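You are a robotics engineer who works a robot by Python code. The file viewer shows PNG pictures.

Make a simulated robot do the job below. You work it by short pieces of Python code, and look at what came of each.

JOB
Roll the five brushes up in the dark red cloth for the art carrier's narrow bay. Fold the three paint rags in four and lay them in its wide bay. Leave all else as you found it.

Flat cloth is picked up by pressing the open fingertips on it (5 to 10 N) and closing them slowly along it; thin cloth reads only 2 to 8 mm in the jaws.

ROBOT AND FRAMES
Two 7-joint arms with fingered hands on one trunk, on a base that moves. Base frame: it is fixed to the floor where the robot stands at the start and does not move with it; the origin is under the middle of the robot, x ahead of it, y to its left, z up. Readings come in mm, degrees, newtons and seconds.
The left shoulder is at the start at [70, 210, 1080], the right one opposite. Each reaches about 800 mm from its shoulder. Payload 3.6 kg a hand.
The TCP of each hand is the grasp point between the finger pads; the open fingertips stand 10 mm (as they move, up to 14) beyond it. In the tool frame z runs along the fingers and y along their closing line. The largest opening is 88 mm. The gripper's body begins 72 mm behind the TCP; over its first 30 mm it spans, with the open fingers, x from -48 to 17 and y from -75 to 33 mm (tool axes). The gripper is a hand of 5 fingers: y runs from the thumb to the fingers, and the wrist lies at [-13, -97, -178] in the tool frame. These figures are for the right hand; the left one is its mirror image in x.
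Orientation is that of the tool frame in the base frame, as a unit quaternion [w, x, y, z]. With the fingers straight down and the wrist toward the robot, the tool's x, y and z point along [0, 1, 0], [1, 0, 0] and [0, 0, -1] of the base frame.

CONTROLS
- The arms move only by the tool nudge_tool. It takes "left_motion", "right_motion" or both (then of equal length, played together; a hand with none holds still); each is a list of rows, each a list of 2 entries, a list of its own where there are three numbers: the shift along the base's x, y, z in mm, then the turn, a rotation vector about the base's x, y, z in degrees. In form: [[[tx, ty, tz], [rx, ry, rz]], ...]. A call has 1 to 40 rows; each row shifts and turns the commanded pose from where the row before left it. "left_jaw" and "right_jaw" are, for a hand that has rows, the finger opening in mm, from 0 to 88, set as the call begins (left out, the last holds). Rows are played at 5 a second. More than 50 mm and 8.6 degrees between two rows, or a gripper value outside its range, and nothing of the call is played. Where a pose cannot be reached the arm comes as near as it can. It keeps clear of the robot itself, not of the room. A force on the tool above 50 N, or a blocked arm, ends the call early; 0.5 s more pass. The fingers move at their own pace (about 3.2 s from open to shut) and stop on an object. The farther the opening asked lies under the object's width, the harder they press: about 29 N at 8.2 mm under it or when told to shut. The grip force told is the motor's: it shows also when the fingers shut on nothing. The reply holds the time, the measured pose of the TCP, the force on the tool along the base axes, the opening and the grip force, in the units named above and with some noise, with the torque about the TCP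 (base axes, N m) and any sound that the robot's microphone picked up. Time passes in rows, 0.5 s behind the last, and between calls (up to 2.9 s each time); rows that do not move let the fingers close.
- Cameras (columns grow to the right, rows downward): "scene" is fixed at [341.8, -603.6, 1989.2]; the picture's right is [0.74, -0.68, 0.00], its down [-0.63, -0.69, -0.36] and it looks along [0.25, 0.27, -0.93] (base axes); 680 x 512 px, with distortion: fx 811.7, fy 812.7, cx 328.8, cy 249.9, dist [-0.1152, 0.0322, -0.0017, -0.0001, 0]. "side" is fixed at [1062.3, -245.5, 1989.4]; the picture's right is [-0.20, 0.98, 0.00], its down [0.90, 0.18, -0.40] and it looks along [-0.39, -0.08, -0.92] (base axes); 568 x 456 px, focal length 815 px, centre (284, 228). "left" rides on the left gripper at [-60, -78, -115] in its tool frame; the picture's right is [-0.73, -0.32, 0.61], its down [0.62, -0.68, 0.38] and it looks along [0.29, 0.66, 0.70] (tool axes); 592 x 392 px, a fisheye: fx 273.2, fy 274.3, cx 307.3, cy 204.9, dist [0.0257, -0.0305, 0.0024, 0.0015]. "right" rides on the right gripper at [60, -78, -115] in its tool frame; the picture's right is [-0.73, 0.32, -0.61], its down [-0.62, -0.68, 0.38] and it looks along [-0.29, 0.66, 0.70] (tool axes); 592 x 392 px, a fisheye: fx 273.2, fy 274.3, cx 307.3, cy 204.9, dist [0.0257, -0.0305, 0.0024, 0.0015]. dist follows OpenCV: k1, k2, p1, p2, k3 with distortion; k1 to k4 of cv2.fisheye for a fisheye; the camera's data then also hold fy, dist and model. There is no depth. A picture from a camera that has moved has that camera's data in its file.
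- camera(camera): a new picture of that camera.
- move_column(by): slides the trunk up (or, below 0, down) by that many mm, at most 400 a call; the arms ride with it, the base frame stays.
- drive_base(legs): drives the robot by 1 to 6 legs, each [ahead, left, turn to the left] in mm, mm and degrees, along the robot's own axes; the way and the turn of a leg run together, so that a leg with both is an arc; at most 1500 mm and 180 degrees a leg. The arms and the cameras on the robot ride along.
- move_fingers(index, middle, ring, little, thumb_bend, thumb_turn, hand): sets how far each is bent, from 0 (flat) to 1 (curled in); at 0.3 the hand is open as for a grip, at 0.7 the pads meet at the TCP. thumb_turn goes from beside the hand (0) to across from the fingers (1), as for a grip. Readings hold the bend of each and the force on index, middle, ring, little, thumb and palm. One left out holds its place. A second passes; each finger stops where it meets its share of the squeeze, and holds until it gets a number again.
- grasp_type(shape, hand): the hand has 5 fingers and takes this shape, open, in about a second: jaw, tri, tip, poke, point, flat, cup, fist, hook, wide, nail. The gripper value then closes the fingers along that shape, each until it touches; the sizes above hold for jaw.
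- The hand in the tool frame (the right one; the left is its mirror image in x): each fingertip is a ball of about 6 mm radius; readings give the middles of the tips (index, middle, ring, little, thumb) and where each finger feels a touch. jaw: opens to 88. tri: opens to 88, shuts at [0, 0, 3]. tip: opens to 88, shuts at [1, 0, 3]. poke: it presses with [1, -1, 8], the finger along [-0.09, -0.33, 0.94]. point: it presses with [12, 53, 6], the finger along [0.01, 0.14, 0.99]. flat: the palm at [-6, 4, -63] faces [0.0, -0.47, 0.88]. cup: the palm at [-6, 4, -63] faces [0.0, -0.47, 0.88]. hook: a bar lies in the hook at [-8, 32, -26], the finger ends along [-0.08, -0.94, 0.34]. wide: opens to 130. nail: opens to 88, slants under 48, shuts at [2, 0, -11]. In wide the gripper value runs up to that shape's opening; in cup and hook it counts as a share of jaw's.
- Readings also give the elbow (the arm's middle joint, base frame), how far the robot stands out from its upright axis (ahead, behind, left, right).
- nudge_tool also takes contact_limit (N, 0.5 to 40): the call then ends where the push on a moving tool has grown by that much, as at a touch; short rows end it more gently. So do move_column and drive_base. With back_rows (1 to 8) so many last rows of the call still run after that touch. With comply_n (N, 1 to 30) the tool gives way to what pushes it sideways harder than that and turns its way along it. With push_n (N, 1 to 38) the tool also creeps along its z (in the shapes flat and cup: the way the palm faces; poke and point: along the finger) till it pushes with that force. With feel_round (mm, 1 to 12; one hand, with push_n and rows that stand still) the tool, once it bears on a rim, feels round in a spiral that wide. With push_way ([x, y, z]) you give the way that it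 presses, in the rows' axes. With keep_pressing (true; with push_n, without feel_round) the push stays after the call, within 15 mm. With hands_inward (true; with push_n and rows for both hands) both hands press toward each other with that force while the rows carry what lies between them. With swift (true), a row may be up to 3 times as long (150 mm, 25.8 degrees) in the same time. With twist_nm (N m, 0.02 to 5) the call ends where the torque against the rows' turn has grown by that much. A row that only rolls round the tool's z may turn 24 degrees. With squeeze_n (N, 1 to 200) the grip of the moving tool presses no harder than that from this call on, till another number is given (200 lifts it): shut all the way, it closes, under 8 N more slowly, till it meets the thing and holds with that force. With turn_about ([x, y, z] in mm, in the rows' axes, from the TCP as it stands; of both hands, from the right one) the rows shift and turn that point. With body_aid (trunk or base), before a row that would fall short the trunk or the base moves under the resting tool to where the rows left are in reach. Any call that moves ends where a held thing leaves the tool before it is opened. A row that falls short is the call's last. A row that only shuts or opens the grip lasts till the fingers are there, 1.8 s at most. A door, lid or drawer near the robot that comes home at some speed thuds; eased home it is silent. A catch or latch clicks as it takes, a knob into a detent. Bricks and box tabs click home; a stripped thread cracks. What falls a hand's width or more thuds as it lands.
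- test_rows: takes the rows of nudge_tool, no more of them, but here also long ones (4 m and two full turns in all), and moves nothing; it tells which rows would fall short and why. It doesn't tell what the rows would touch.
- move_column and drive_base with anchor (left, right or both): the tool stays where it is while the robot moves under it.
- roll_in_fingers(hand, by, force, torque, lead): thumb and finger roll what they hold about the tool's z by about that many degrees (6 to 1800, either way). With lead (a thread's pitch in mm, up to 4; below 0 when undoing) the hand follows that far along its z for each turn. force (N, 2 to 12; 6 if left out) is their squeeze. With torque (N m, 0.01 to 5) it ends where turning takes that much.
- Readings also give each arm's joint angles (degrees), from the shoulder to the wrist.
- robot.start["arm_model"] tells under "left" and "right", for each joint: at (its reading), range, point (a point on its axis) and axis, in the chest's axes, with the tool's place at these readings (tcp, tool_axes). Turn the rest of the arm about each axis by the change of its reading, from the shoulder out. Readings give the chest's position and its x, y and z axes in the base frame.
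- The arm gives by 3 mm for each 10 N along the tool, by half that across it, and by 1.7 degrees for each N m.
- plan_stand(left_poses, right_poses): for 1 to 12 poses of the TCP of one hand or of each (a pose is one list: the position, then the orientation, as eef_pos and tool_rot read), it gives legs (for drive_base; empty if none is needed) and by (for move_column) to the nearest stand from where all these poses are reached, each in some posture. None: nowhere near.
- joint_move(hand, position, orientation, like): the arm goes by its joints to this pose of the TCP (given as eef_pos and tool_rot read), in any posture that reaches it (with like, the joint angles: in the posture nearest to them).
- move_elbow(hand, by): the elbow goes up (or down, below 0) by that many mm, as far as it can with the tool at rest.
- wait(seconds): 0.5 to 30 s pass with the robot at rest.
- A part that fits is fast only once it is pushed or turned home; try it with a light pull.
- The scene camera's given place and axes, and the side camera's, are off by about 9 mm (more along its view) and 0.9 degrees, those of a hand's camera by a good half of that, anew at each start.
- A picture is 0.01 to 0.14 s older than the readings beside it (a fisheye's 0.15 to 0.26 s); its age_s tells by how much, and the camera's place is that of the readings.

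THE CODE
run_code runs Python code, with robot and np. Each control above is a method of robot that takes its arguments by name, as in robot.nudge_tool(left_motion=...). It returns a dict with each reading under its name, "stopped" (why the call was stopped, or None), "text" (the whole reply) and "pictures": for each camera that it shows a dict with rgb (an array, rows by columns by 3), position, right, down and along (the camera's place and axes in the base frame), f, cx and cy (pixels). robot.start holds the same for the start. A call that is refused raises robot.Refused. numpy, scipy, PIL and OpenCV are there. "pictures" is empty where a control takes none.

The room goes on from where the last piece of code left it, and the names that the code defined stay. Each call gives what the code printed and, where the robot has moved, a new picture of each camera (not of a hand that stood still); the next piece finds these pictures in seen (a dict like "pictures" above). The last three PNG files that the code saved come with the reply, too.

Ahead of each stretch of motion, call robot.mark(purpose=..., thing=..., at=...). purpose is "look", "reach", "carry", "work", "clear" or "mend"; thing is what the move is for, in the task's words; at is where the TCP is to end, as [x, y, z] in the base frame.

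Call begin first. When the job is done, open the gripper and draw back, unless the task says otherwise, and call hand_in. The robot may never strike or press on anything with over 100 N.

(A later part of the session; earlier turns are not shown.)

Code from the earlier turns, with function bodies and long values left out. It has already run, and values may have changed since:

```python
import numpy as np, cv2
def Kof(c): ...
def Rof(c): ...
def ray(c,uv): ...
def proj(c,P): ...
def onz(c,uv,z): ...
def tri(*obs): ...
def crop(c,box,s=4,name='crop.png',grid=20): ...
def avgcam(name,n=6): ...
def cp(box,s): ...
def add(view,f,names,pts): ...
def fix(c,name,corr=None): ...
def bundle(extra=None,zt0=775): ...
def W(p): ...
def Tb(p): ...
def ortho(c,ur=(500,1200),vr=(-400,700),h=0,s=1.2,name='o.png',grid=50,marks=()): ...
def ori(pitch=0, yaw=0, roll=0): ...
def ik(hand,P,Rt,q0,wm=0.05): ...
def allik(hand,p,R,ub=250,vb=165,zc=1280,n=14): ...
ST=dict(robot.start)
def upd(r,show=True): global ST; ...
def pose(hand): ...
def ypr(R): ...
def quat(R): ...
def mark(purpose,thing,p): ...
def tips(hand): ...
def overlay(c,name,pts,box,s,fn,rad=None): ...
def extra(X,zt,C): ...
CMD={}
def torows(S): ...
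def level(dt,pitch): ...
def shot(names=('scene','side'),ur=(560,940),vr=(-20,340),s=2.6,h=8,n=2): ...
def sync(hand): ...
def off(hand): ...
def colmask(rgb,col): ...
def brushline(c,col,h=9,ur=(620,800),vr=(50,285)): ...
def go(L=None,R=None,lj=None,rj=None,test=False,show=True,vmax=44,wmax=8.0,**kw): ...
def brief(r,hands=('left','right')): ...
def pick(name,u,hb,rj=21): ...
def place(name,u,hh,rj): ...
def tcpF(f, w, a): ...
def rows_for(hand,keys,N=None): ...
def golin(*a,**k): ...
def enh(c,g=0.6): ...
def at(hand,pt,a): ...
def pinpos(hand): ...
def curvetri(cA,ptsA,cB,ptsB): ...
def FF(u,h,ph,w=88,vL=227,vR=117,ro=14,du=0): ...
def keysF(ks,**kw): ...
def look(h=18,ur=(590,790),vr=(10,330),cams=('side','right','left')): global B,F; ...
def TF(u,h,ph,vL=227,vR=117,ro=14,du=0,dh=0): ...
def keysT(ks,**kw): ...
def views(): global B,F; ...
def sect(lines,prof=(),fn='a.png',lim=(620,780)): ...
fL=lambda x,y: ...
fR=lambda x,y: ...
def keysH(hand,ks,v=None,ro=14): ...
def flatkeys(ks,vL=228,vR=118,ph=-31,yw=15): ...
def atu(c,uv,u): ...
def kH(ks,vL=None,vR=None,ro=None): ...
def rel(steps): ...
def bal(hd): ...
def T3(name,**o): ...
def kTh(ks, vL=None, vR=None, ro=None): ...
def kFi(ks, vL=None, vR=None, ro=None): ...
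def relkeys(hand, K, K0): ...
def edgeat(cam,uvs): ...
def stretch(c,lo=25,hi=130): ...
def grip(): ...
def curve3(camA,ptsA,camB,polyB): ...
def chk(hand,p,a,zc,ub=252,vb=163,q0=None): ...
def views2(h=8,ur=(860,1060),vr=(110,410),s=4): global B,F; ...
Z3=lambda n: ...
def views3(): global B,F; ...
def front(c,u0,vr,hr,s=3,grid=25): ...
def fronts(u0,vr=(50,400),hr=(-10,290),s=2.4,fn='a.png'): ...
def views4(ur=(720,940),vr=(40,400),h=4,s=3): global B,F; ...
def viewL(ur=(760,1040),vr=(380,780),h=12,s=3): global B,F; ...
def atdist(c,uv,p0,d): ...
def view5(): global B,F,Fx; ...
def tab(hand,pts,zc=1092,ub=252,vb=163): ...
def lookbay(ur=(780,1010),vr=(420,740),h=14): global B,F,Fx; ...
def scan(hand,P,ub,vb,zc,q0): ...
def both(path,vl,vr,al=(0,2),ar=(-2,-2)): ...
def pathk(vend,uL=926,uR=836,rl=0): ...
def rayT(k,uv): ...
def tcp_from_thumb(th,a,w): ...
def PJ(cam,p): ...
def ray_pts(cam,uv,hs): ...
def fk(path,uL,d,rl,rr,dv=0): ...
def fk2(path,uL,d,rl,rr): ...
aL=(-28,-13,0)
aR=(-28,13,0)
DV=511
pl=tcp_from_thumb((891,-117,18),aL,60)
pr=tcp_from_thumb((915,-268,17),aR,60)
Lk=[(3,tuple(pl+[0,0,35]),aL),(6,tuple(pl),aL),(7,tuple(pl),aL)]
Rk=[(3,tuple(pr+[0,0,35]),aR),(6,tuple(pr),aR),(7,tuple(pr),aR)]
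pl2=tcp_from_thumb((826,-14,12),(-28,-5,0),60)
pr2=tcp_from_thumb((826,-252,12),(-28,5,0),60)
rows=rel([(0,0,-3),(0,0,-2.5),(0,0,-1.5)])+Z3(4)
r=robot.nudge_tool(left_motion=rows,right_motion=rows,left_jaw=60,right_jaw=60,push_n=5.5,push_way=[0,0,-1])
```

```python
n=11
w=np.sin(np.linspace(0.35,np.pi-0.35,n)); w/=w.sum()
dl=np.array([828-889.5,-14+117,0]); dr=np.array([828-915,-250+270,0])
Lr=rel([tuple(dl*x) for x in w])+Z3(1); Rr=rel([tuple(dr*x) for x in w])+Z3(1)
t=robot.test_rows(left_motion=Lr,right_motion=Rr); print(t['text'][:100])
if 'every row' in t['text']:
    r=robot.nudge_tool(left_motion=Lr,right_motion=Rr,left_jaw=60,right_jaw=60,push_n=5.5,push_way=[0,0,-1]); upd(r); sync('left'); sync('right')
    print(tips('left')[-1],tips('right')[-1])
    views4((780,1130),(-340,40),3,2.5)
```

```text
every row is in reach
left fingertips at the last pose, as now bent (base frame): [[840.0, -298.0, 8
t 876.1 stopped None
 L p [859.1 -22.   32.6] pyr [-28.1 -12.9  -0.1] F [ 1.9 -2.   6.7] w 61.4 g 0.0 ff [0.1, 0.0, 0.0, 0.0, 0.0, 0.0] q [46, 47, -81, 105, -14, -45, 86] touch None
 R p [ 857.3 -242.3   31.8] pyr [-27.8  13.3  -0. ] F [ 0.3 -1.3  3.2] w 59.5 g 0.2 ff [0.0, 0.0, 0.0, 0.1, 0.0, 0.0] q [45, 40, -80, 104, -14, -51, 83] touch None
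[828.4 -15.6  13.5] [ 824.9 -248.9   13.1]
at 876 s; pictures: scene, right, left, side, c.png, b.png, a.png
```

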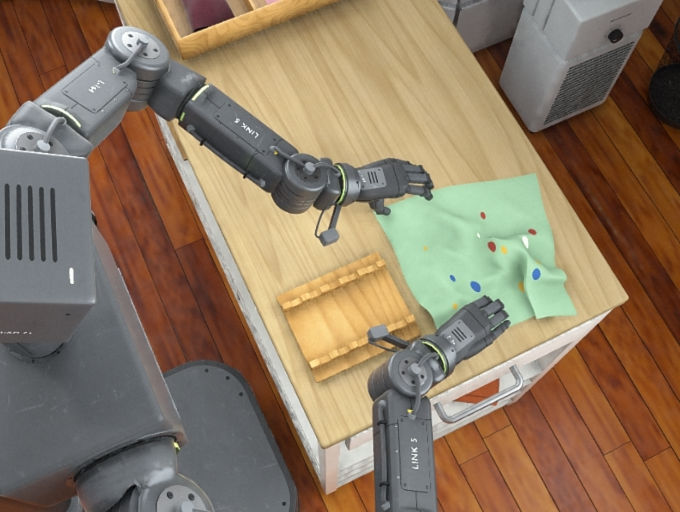

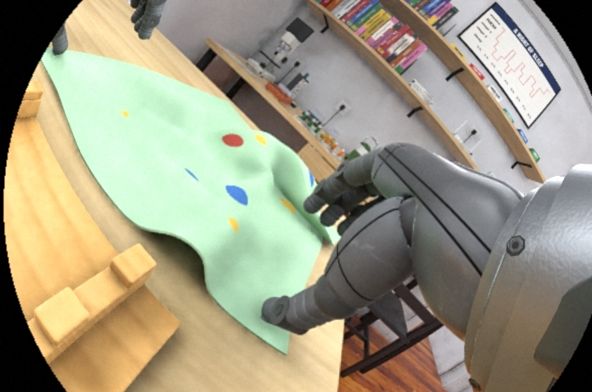

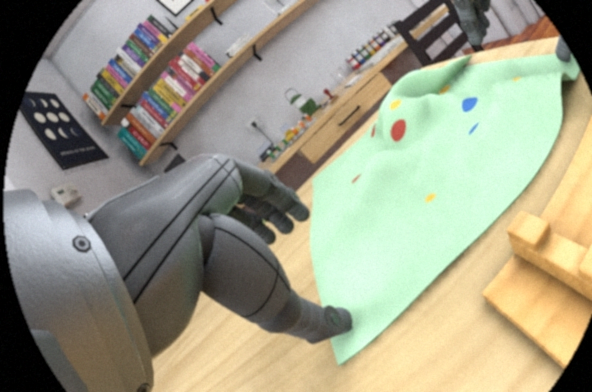

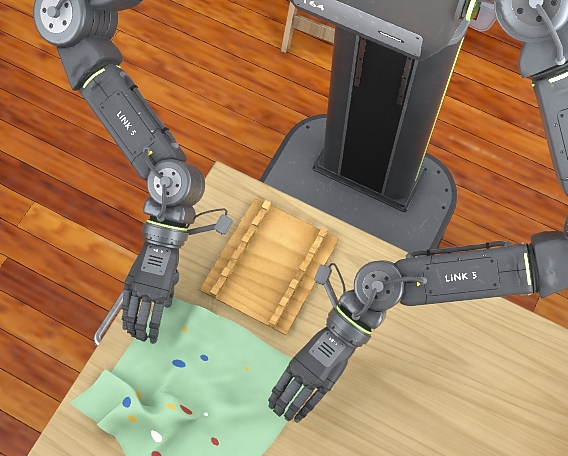

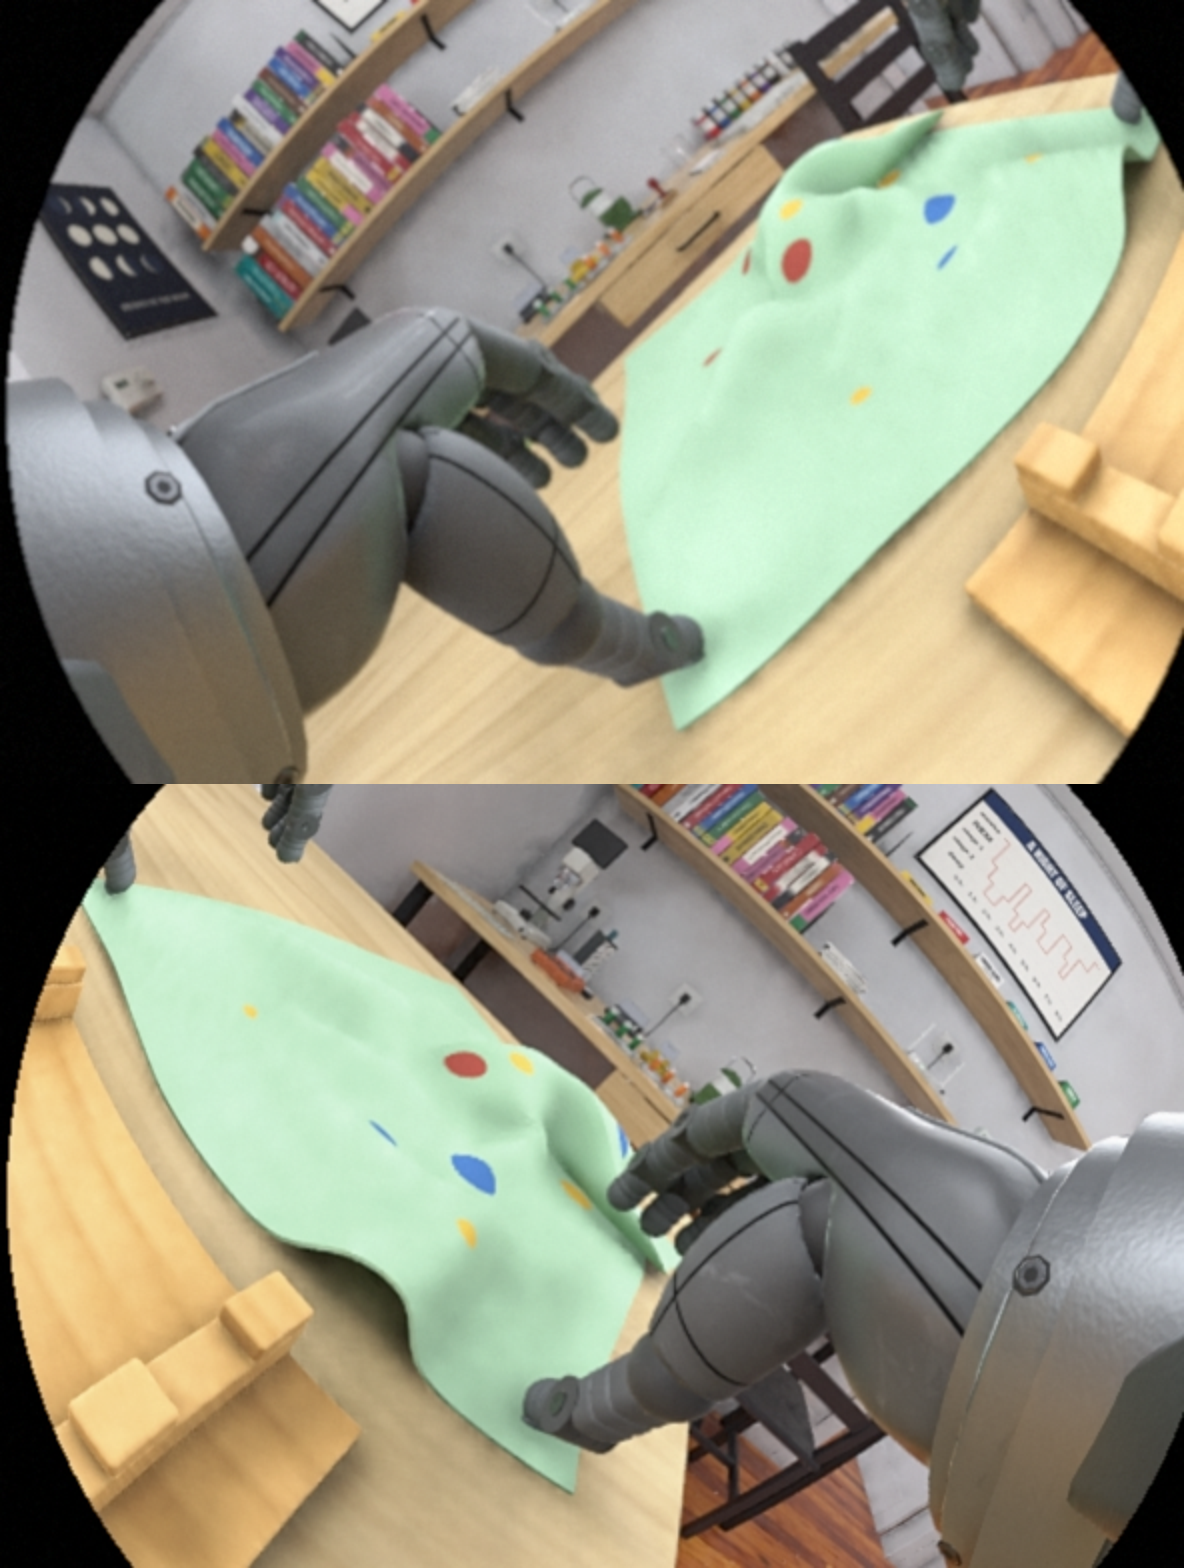

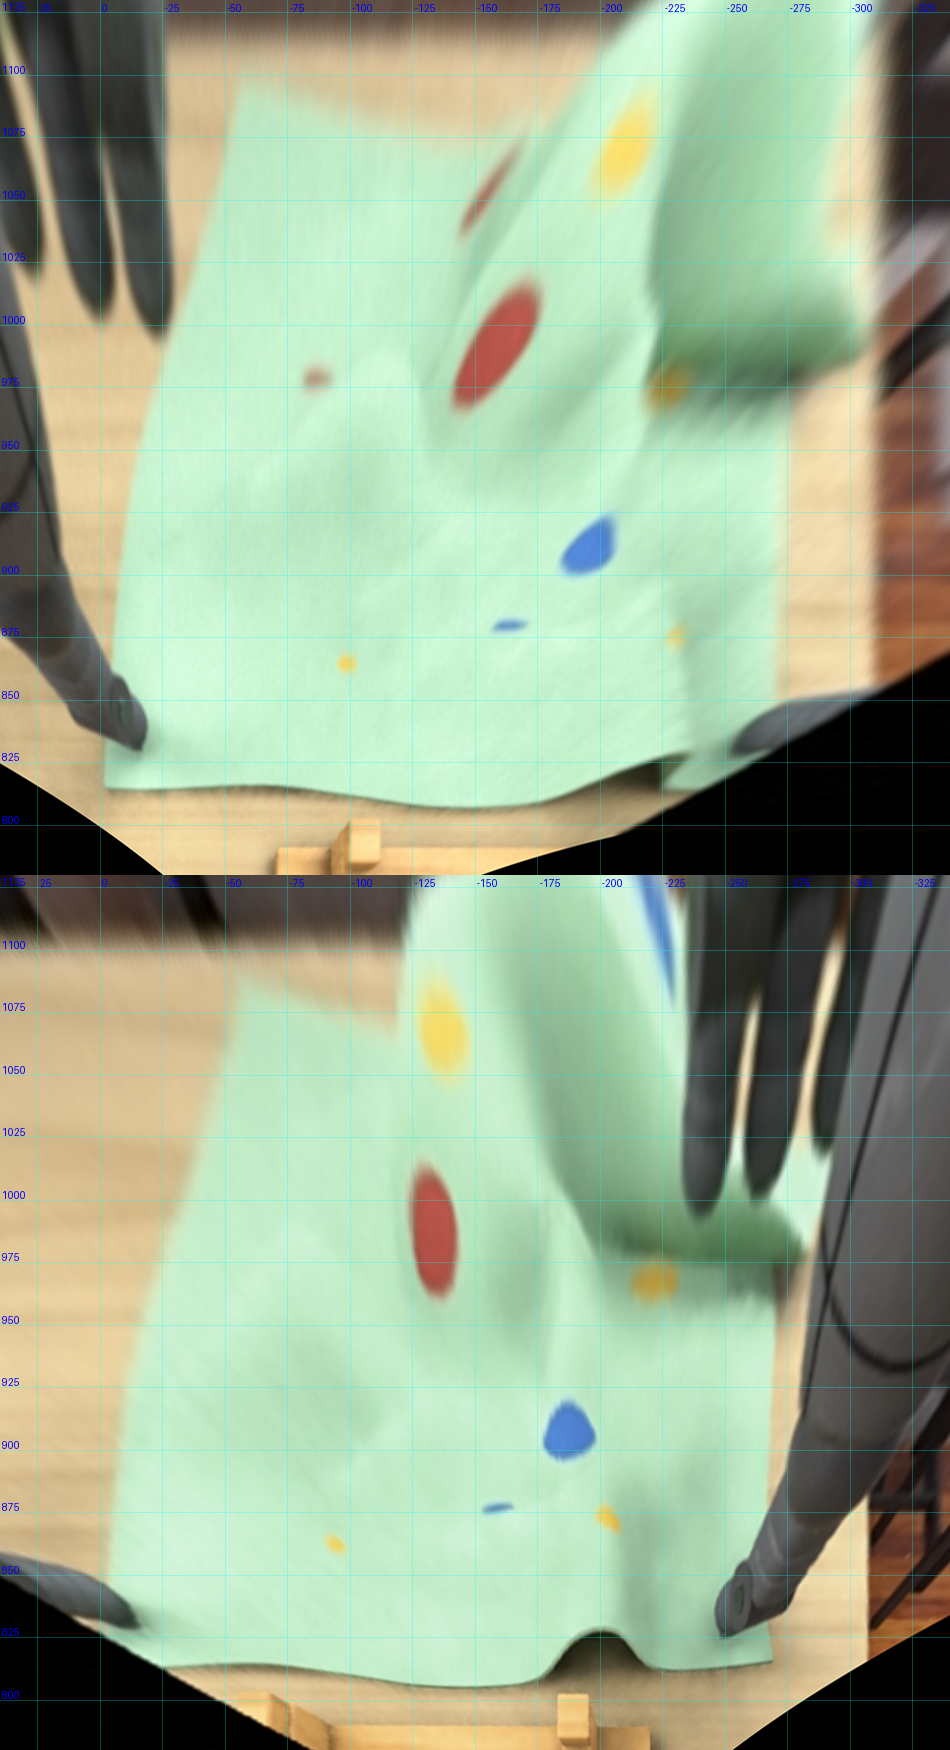

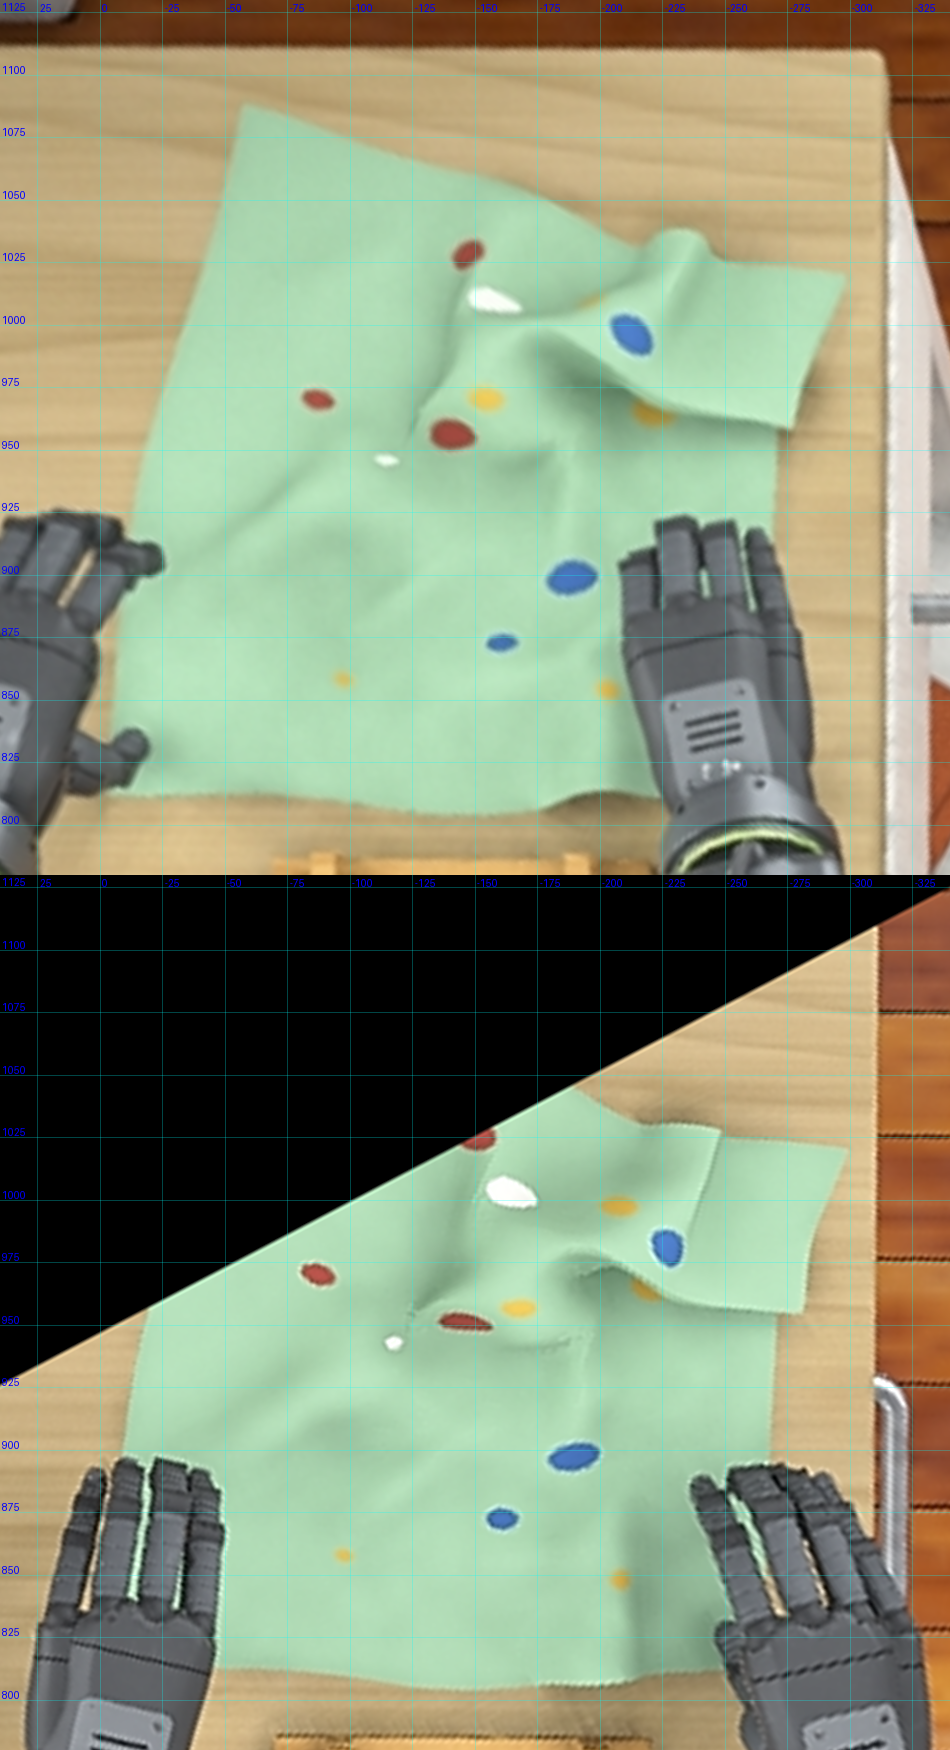

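```python
aR2=(-28,5,0)
pr=tcp_from_thumb((1005,-279,19),aR2,60); pr2=tcp_from_thumb((1071,-265,12),aR2,60)
c=CMD['right'][0].copy()
Rk=[(2,tuple(c+[4,0,22]),aR),(6,tuple(pr+[-30,3,32]),aR2),(9,tuple(pr),aR2),(10,tuple(pr),aR2)]
r=go(None,Rk+[(18,tuple(pr2),aR2)],test=True)
if 'every row' in r['text']:
    mark('reach','green paint rag',tuple(pr))
    go(None,Rk,rj=60); print(tips('right')[-1])
    views4((780,1130),(-340,40),3,2.5)
```

```text
21 right hand would fall short: row 18, 19, 20 (row 18: the arm is stretched; short by 4.0 mm and 0.0 degrees; the last pose is in reach with the trunk moved by -50.0 mm; with body_aid the robot looks for a place from which the rows are in reach)
right fingertips at the last pose, as now bent (base frame): [[1007.0, -581.0, 843.0], [1004.0, -594.0, 843.0], [1000.0, -608.0, 846.0], [994.0, -620.0, 856.0], [942.0, -570.0, 810.0]]
at 876 s; pictures: scene, side
```

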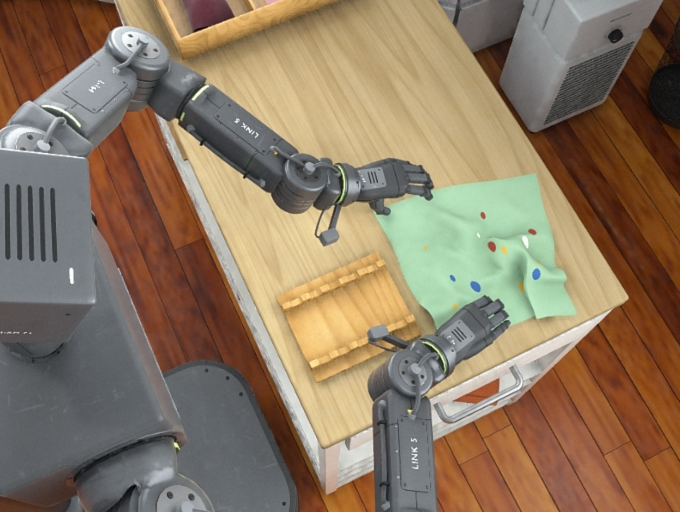

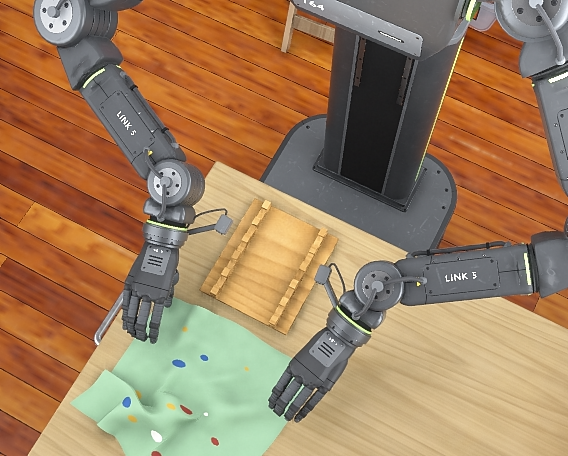

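```python
aR2=(-32,5,0)
pr=tcp_from_thumb((1005,-279,19),aR2,14); pr2=tcp_from_thumb((1068,-266,12),aR2,14)
c=CMD['right'][0].copy()
Rk=[(2,tuple(c+[4,0,22]),aR),(6,tuple(pr+[-30,3,36]),aR2),(9,tuple(pr),aR2),(10,tuple(pr),aR2)]
r=go(None,Rk+[(18,tuple(pr2),aR2)],test=True)
if 'every row' in r['text']:
    mark('reach','green paint rag',tuple(pr))
    go(None,Rk,rj=14); print(tips('right'))
    views4((780,1130),(-340,40),3,2.5)
```

```text
18 every row is in reach
right fingertips at the last pose, as now bent (base frame): [[984.0, -576.0, 834.0], [981.0, -590.0, 834.0], [976.0, -603.0, 837.0], [969.0, -615.0, 847.0], [921.0, -566.0, 796.0]]
t 878.5 stopped None
 R p [1015.7 -277.6   28.7] pyr [-32.2   4.9   0. ] F [-1.1 -1.3  0.6] w 13.9 g 0.1 ff [0.0, 0.0, 0.0, 0.0, 0.1, 0.0] q [53, 23, -74, 63, -16, -33, 87] touch None
[[1027.8 -270.8   32.1]
 [1028.1 -285.4   32.6]
 [1027.8 -300.2   35.5]
 [1025.8 -313.    45.4]
 [1005.6 -279.    20.3]]
at 878 s; pictures: scene, right, left, side, c.png, b.png, a.png
```

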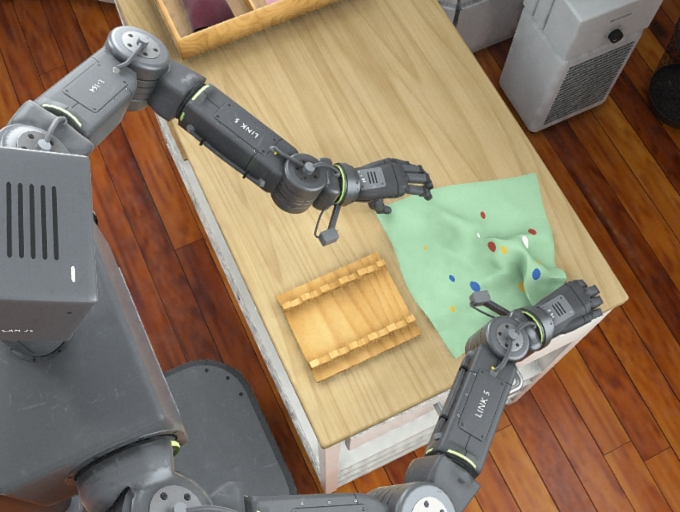

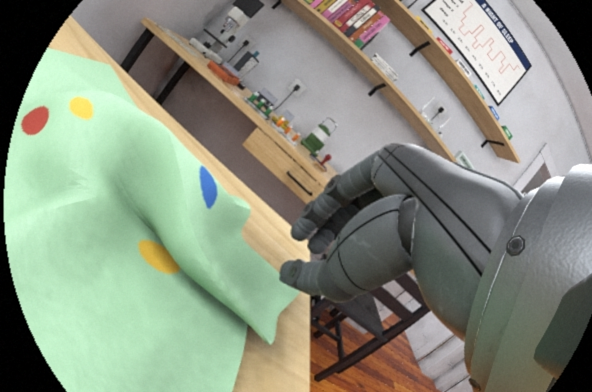

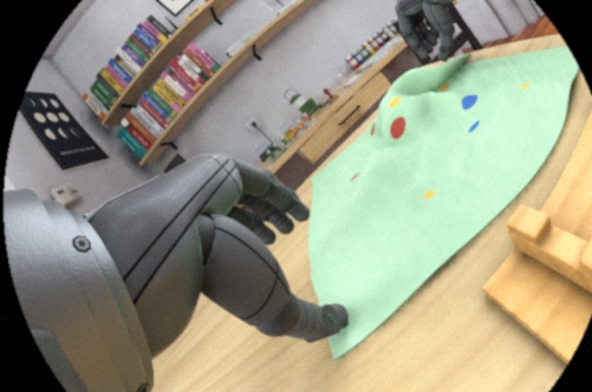

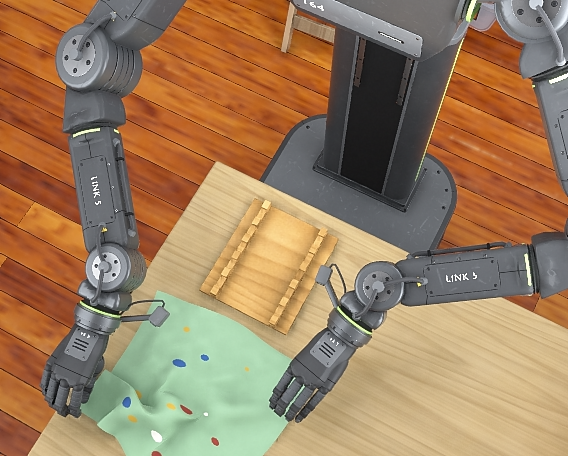

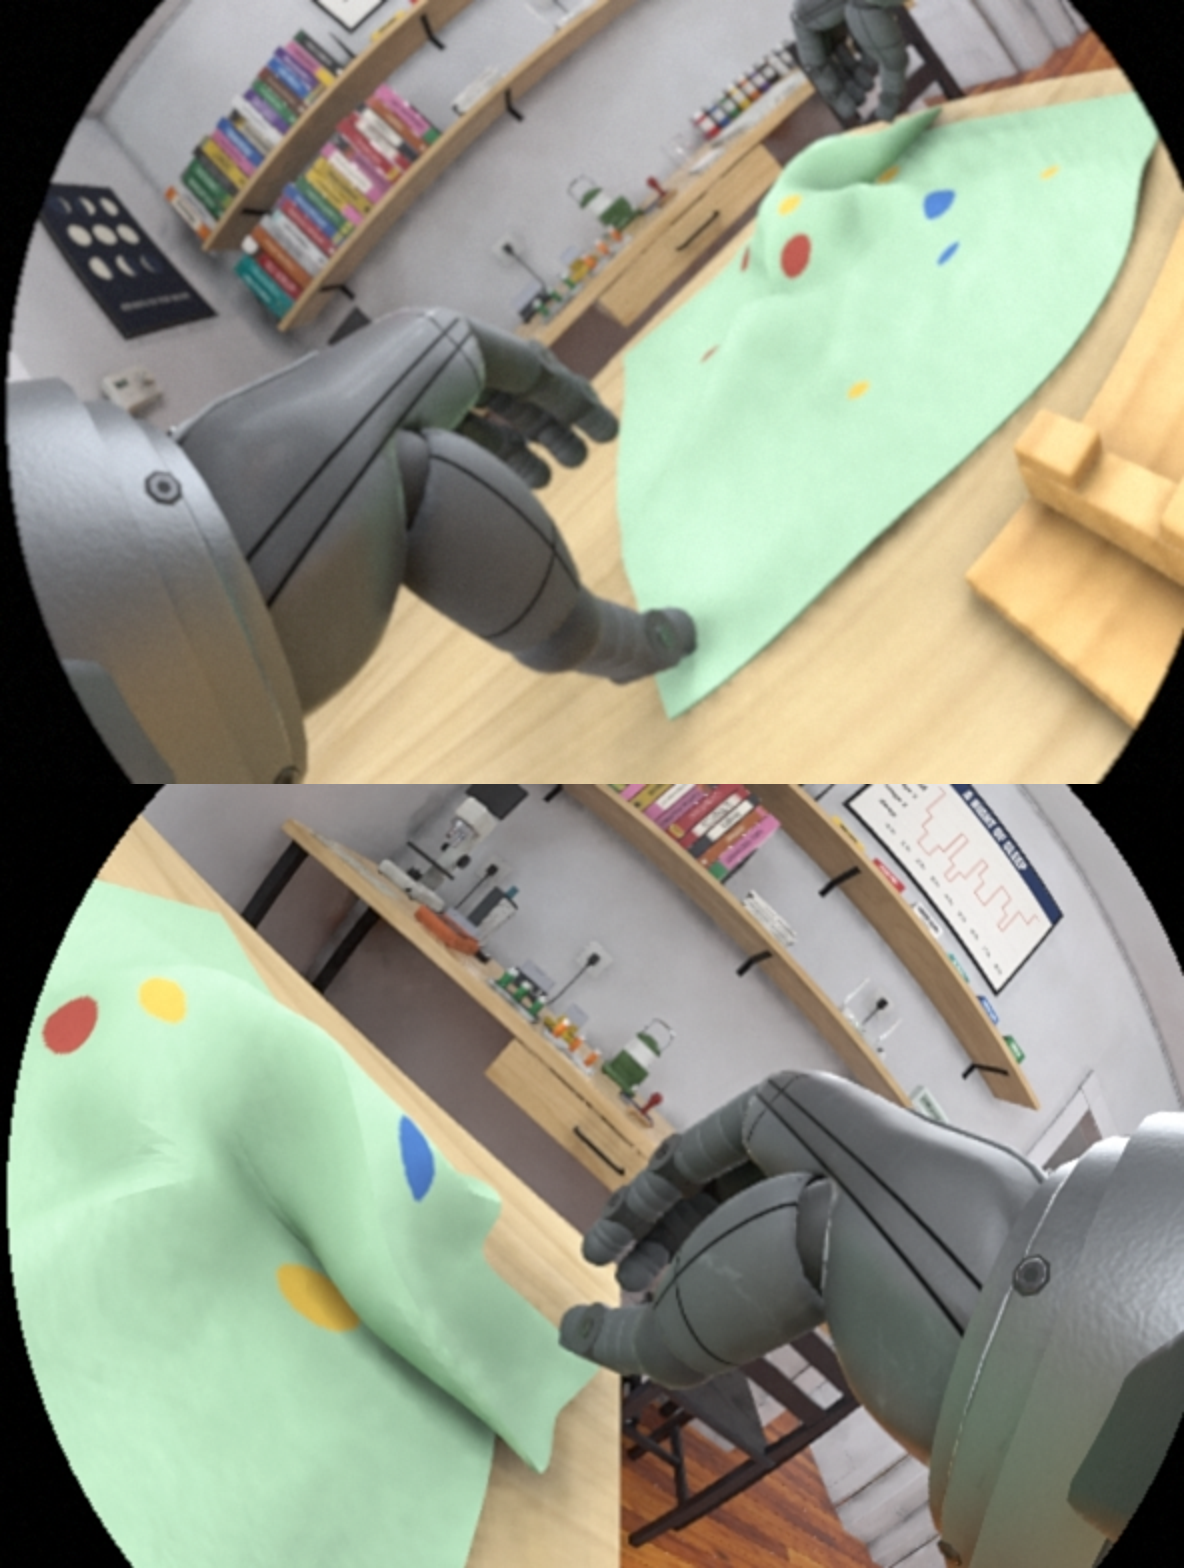

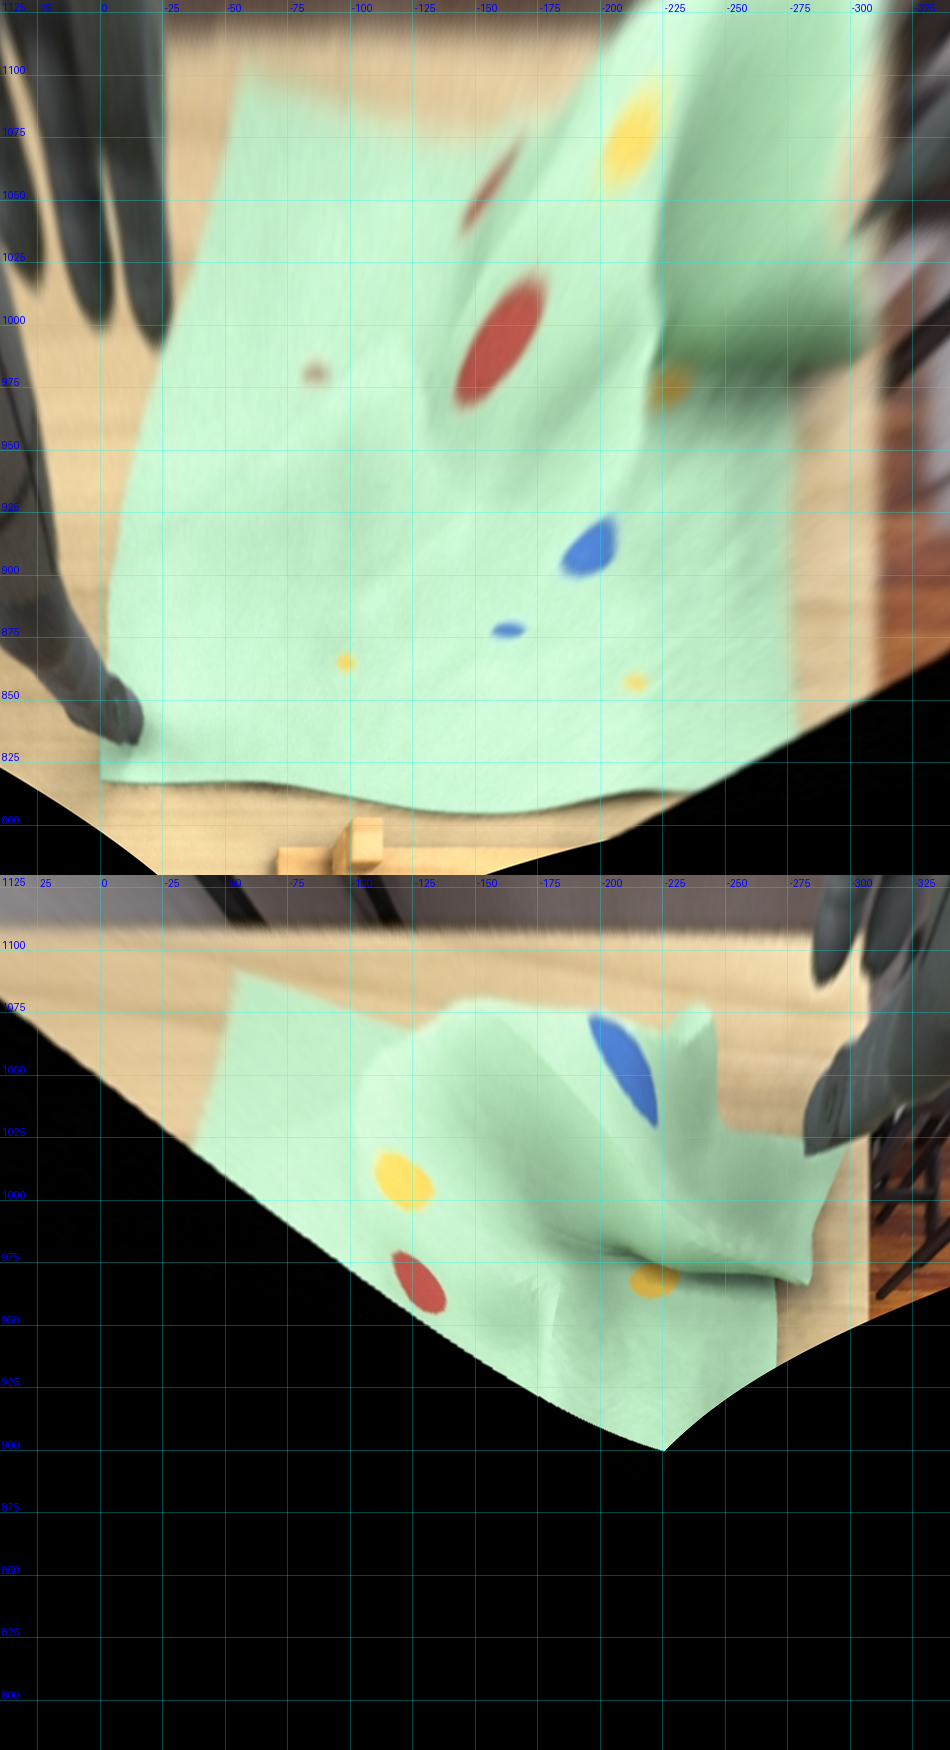

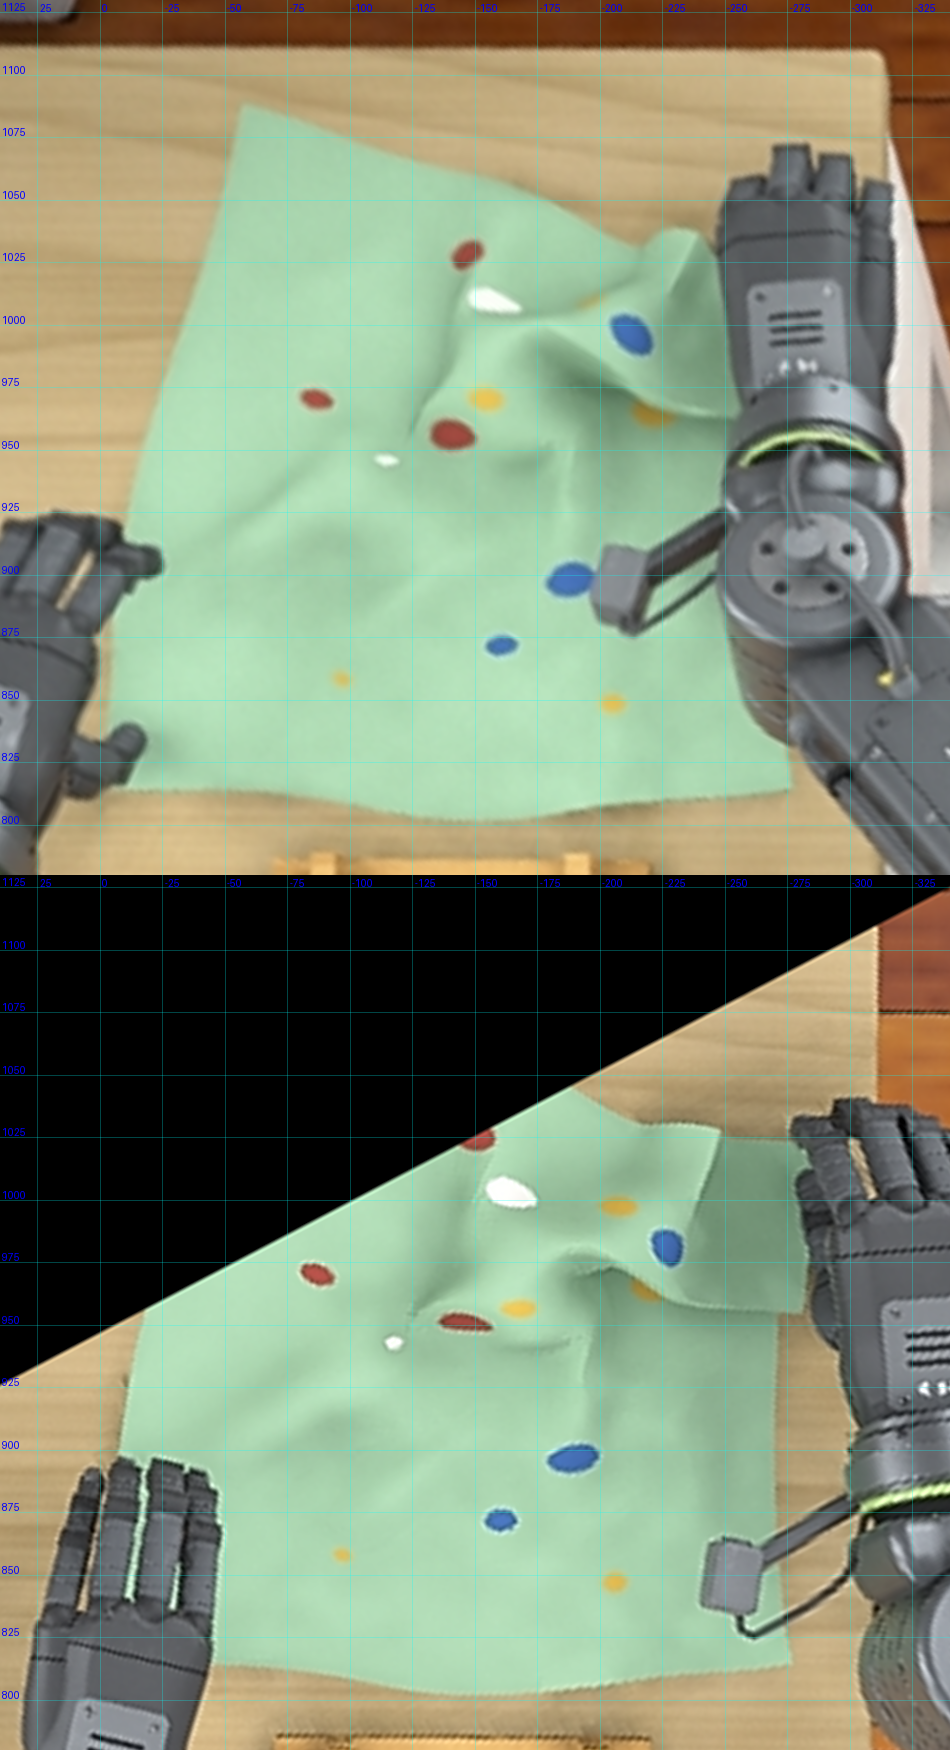

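```python
brief(ST,['left'])
mark('work','green paint rag',tuple(pr2))
r=robot.nudge_tool(right_motion=rel([(0,0,-3),(0,0,-2.5),(0,0,-1.5)])+Z3(3),right_jaw=14,push_n=5.5,push_way=[0,0,-1]); upd(r); sync('right'); print(r.get('right_mean force'))
if r['right_contact_force'][2]>3.5:
    n=8
    w=np.sin(np.linspace(0.45,np.pi-0.45,n)); w/=w.sum()
    dr=np.array([62,13,0])
    r=robot.nudge_tool(right_motion=rel([tuple(dr*x) for x in w])+Z3(1),right_jaw=14,push_n=5.5,push_way=[0,0,-1]); upd(r); sync('right')
views4((780,1130),(-340,40),3,2.5)
```

```text
t 878.5 stopped None
 L p [858.7 -20.9  31.3] pyr [-28.1 -13.1   0. ] F [1.  0.1 3.9] w 57.8 g 0.2 ff [0.0, 0.0, 0.1, 0.0, 0.0, 0.0] q [46, 47, -81, 105, -15, -45, 86] touch [[-9.1, 9.1, 10.0], None, None, None, None]
t 880.3 stopped None
 L p [858.9 -20.8  32.2] pyr [-28.1 -13.2  -0.1] F [ 2.9 -0.   5.9] w 60.2 g 0.0 ff [0.1, 0.0, 0.1, 0.1, 0.1, 0.0] q [46, 47, -81, 105, -15, -45, 86] touch None
 R p [1015.2 -277.1   20.3] pyr [-32.3   4.7   0.2] F [-0.5 -1.7  5.5] w 13.4 g 0.1 ff [0.1, 0.1, 0.0, 0.0, 0.1, 0.0] q [52, 22, -74, 61, -18, -32, 88] touch None
[-1.74, -0.77, 4.69]
t 882.8 stopped None
 L p [858.2 -20.9  31.6] pyr [-28.  -13.1  -0. ] F [ 1.1 -0.5  4. ] w 57.6 g 0.1 ff [0.1, 0.0, 0.0, 0.0, 0.1, 0.0] q [46, 47, -81, 105, -14, -46, 86] touch None
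 R p [1078.  -263.3   22.4] pyr [-32.1   4.8   0.1] F [-2.1 -1.2  5.7] w 13.9 g 0.1 ff [0.0, 0.1, 0.1, 0.1, 0.1, 0.0] q [60, 1, -67, 17, -36, -11, 100] touch None
at 883 s; pictures: scene, right, side, c.png, b.png, a.png
```

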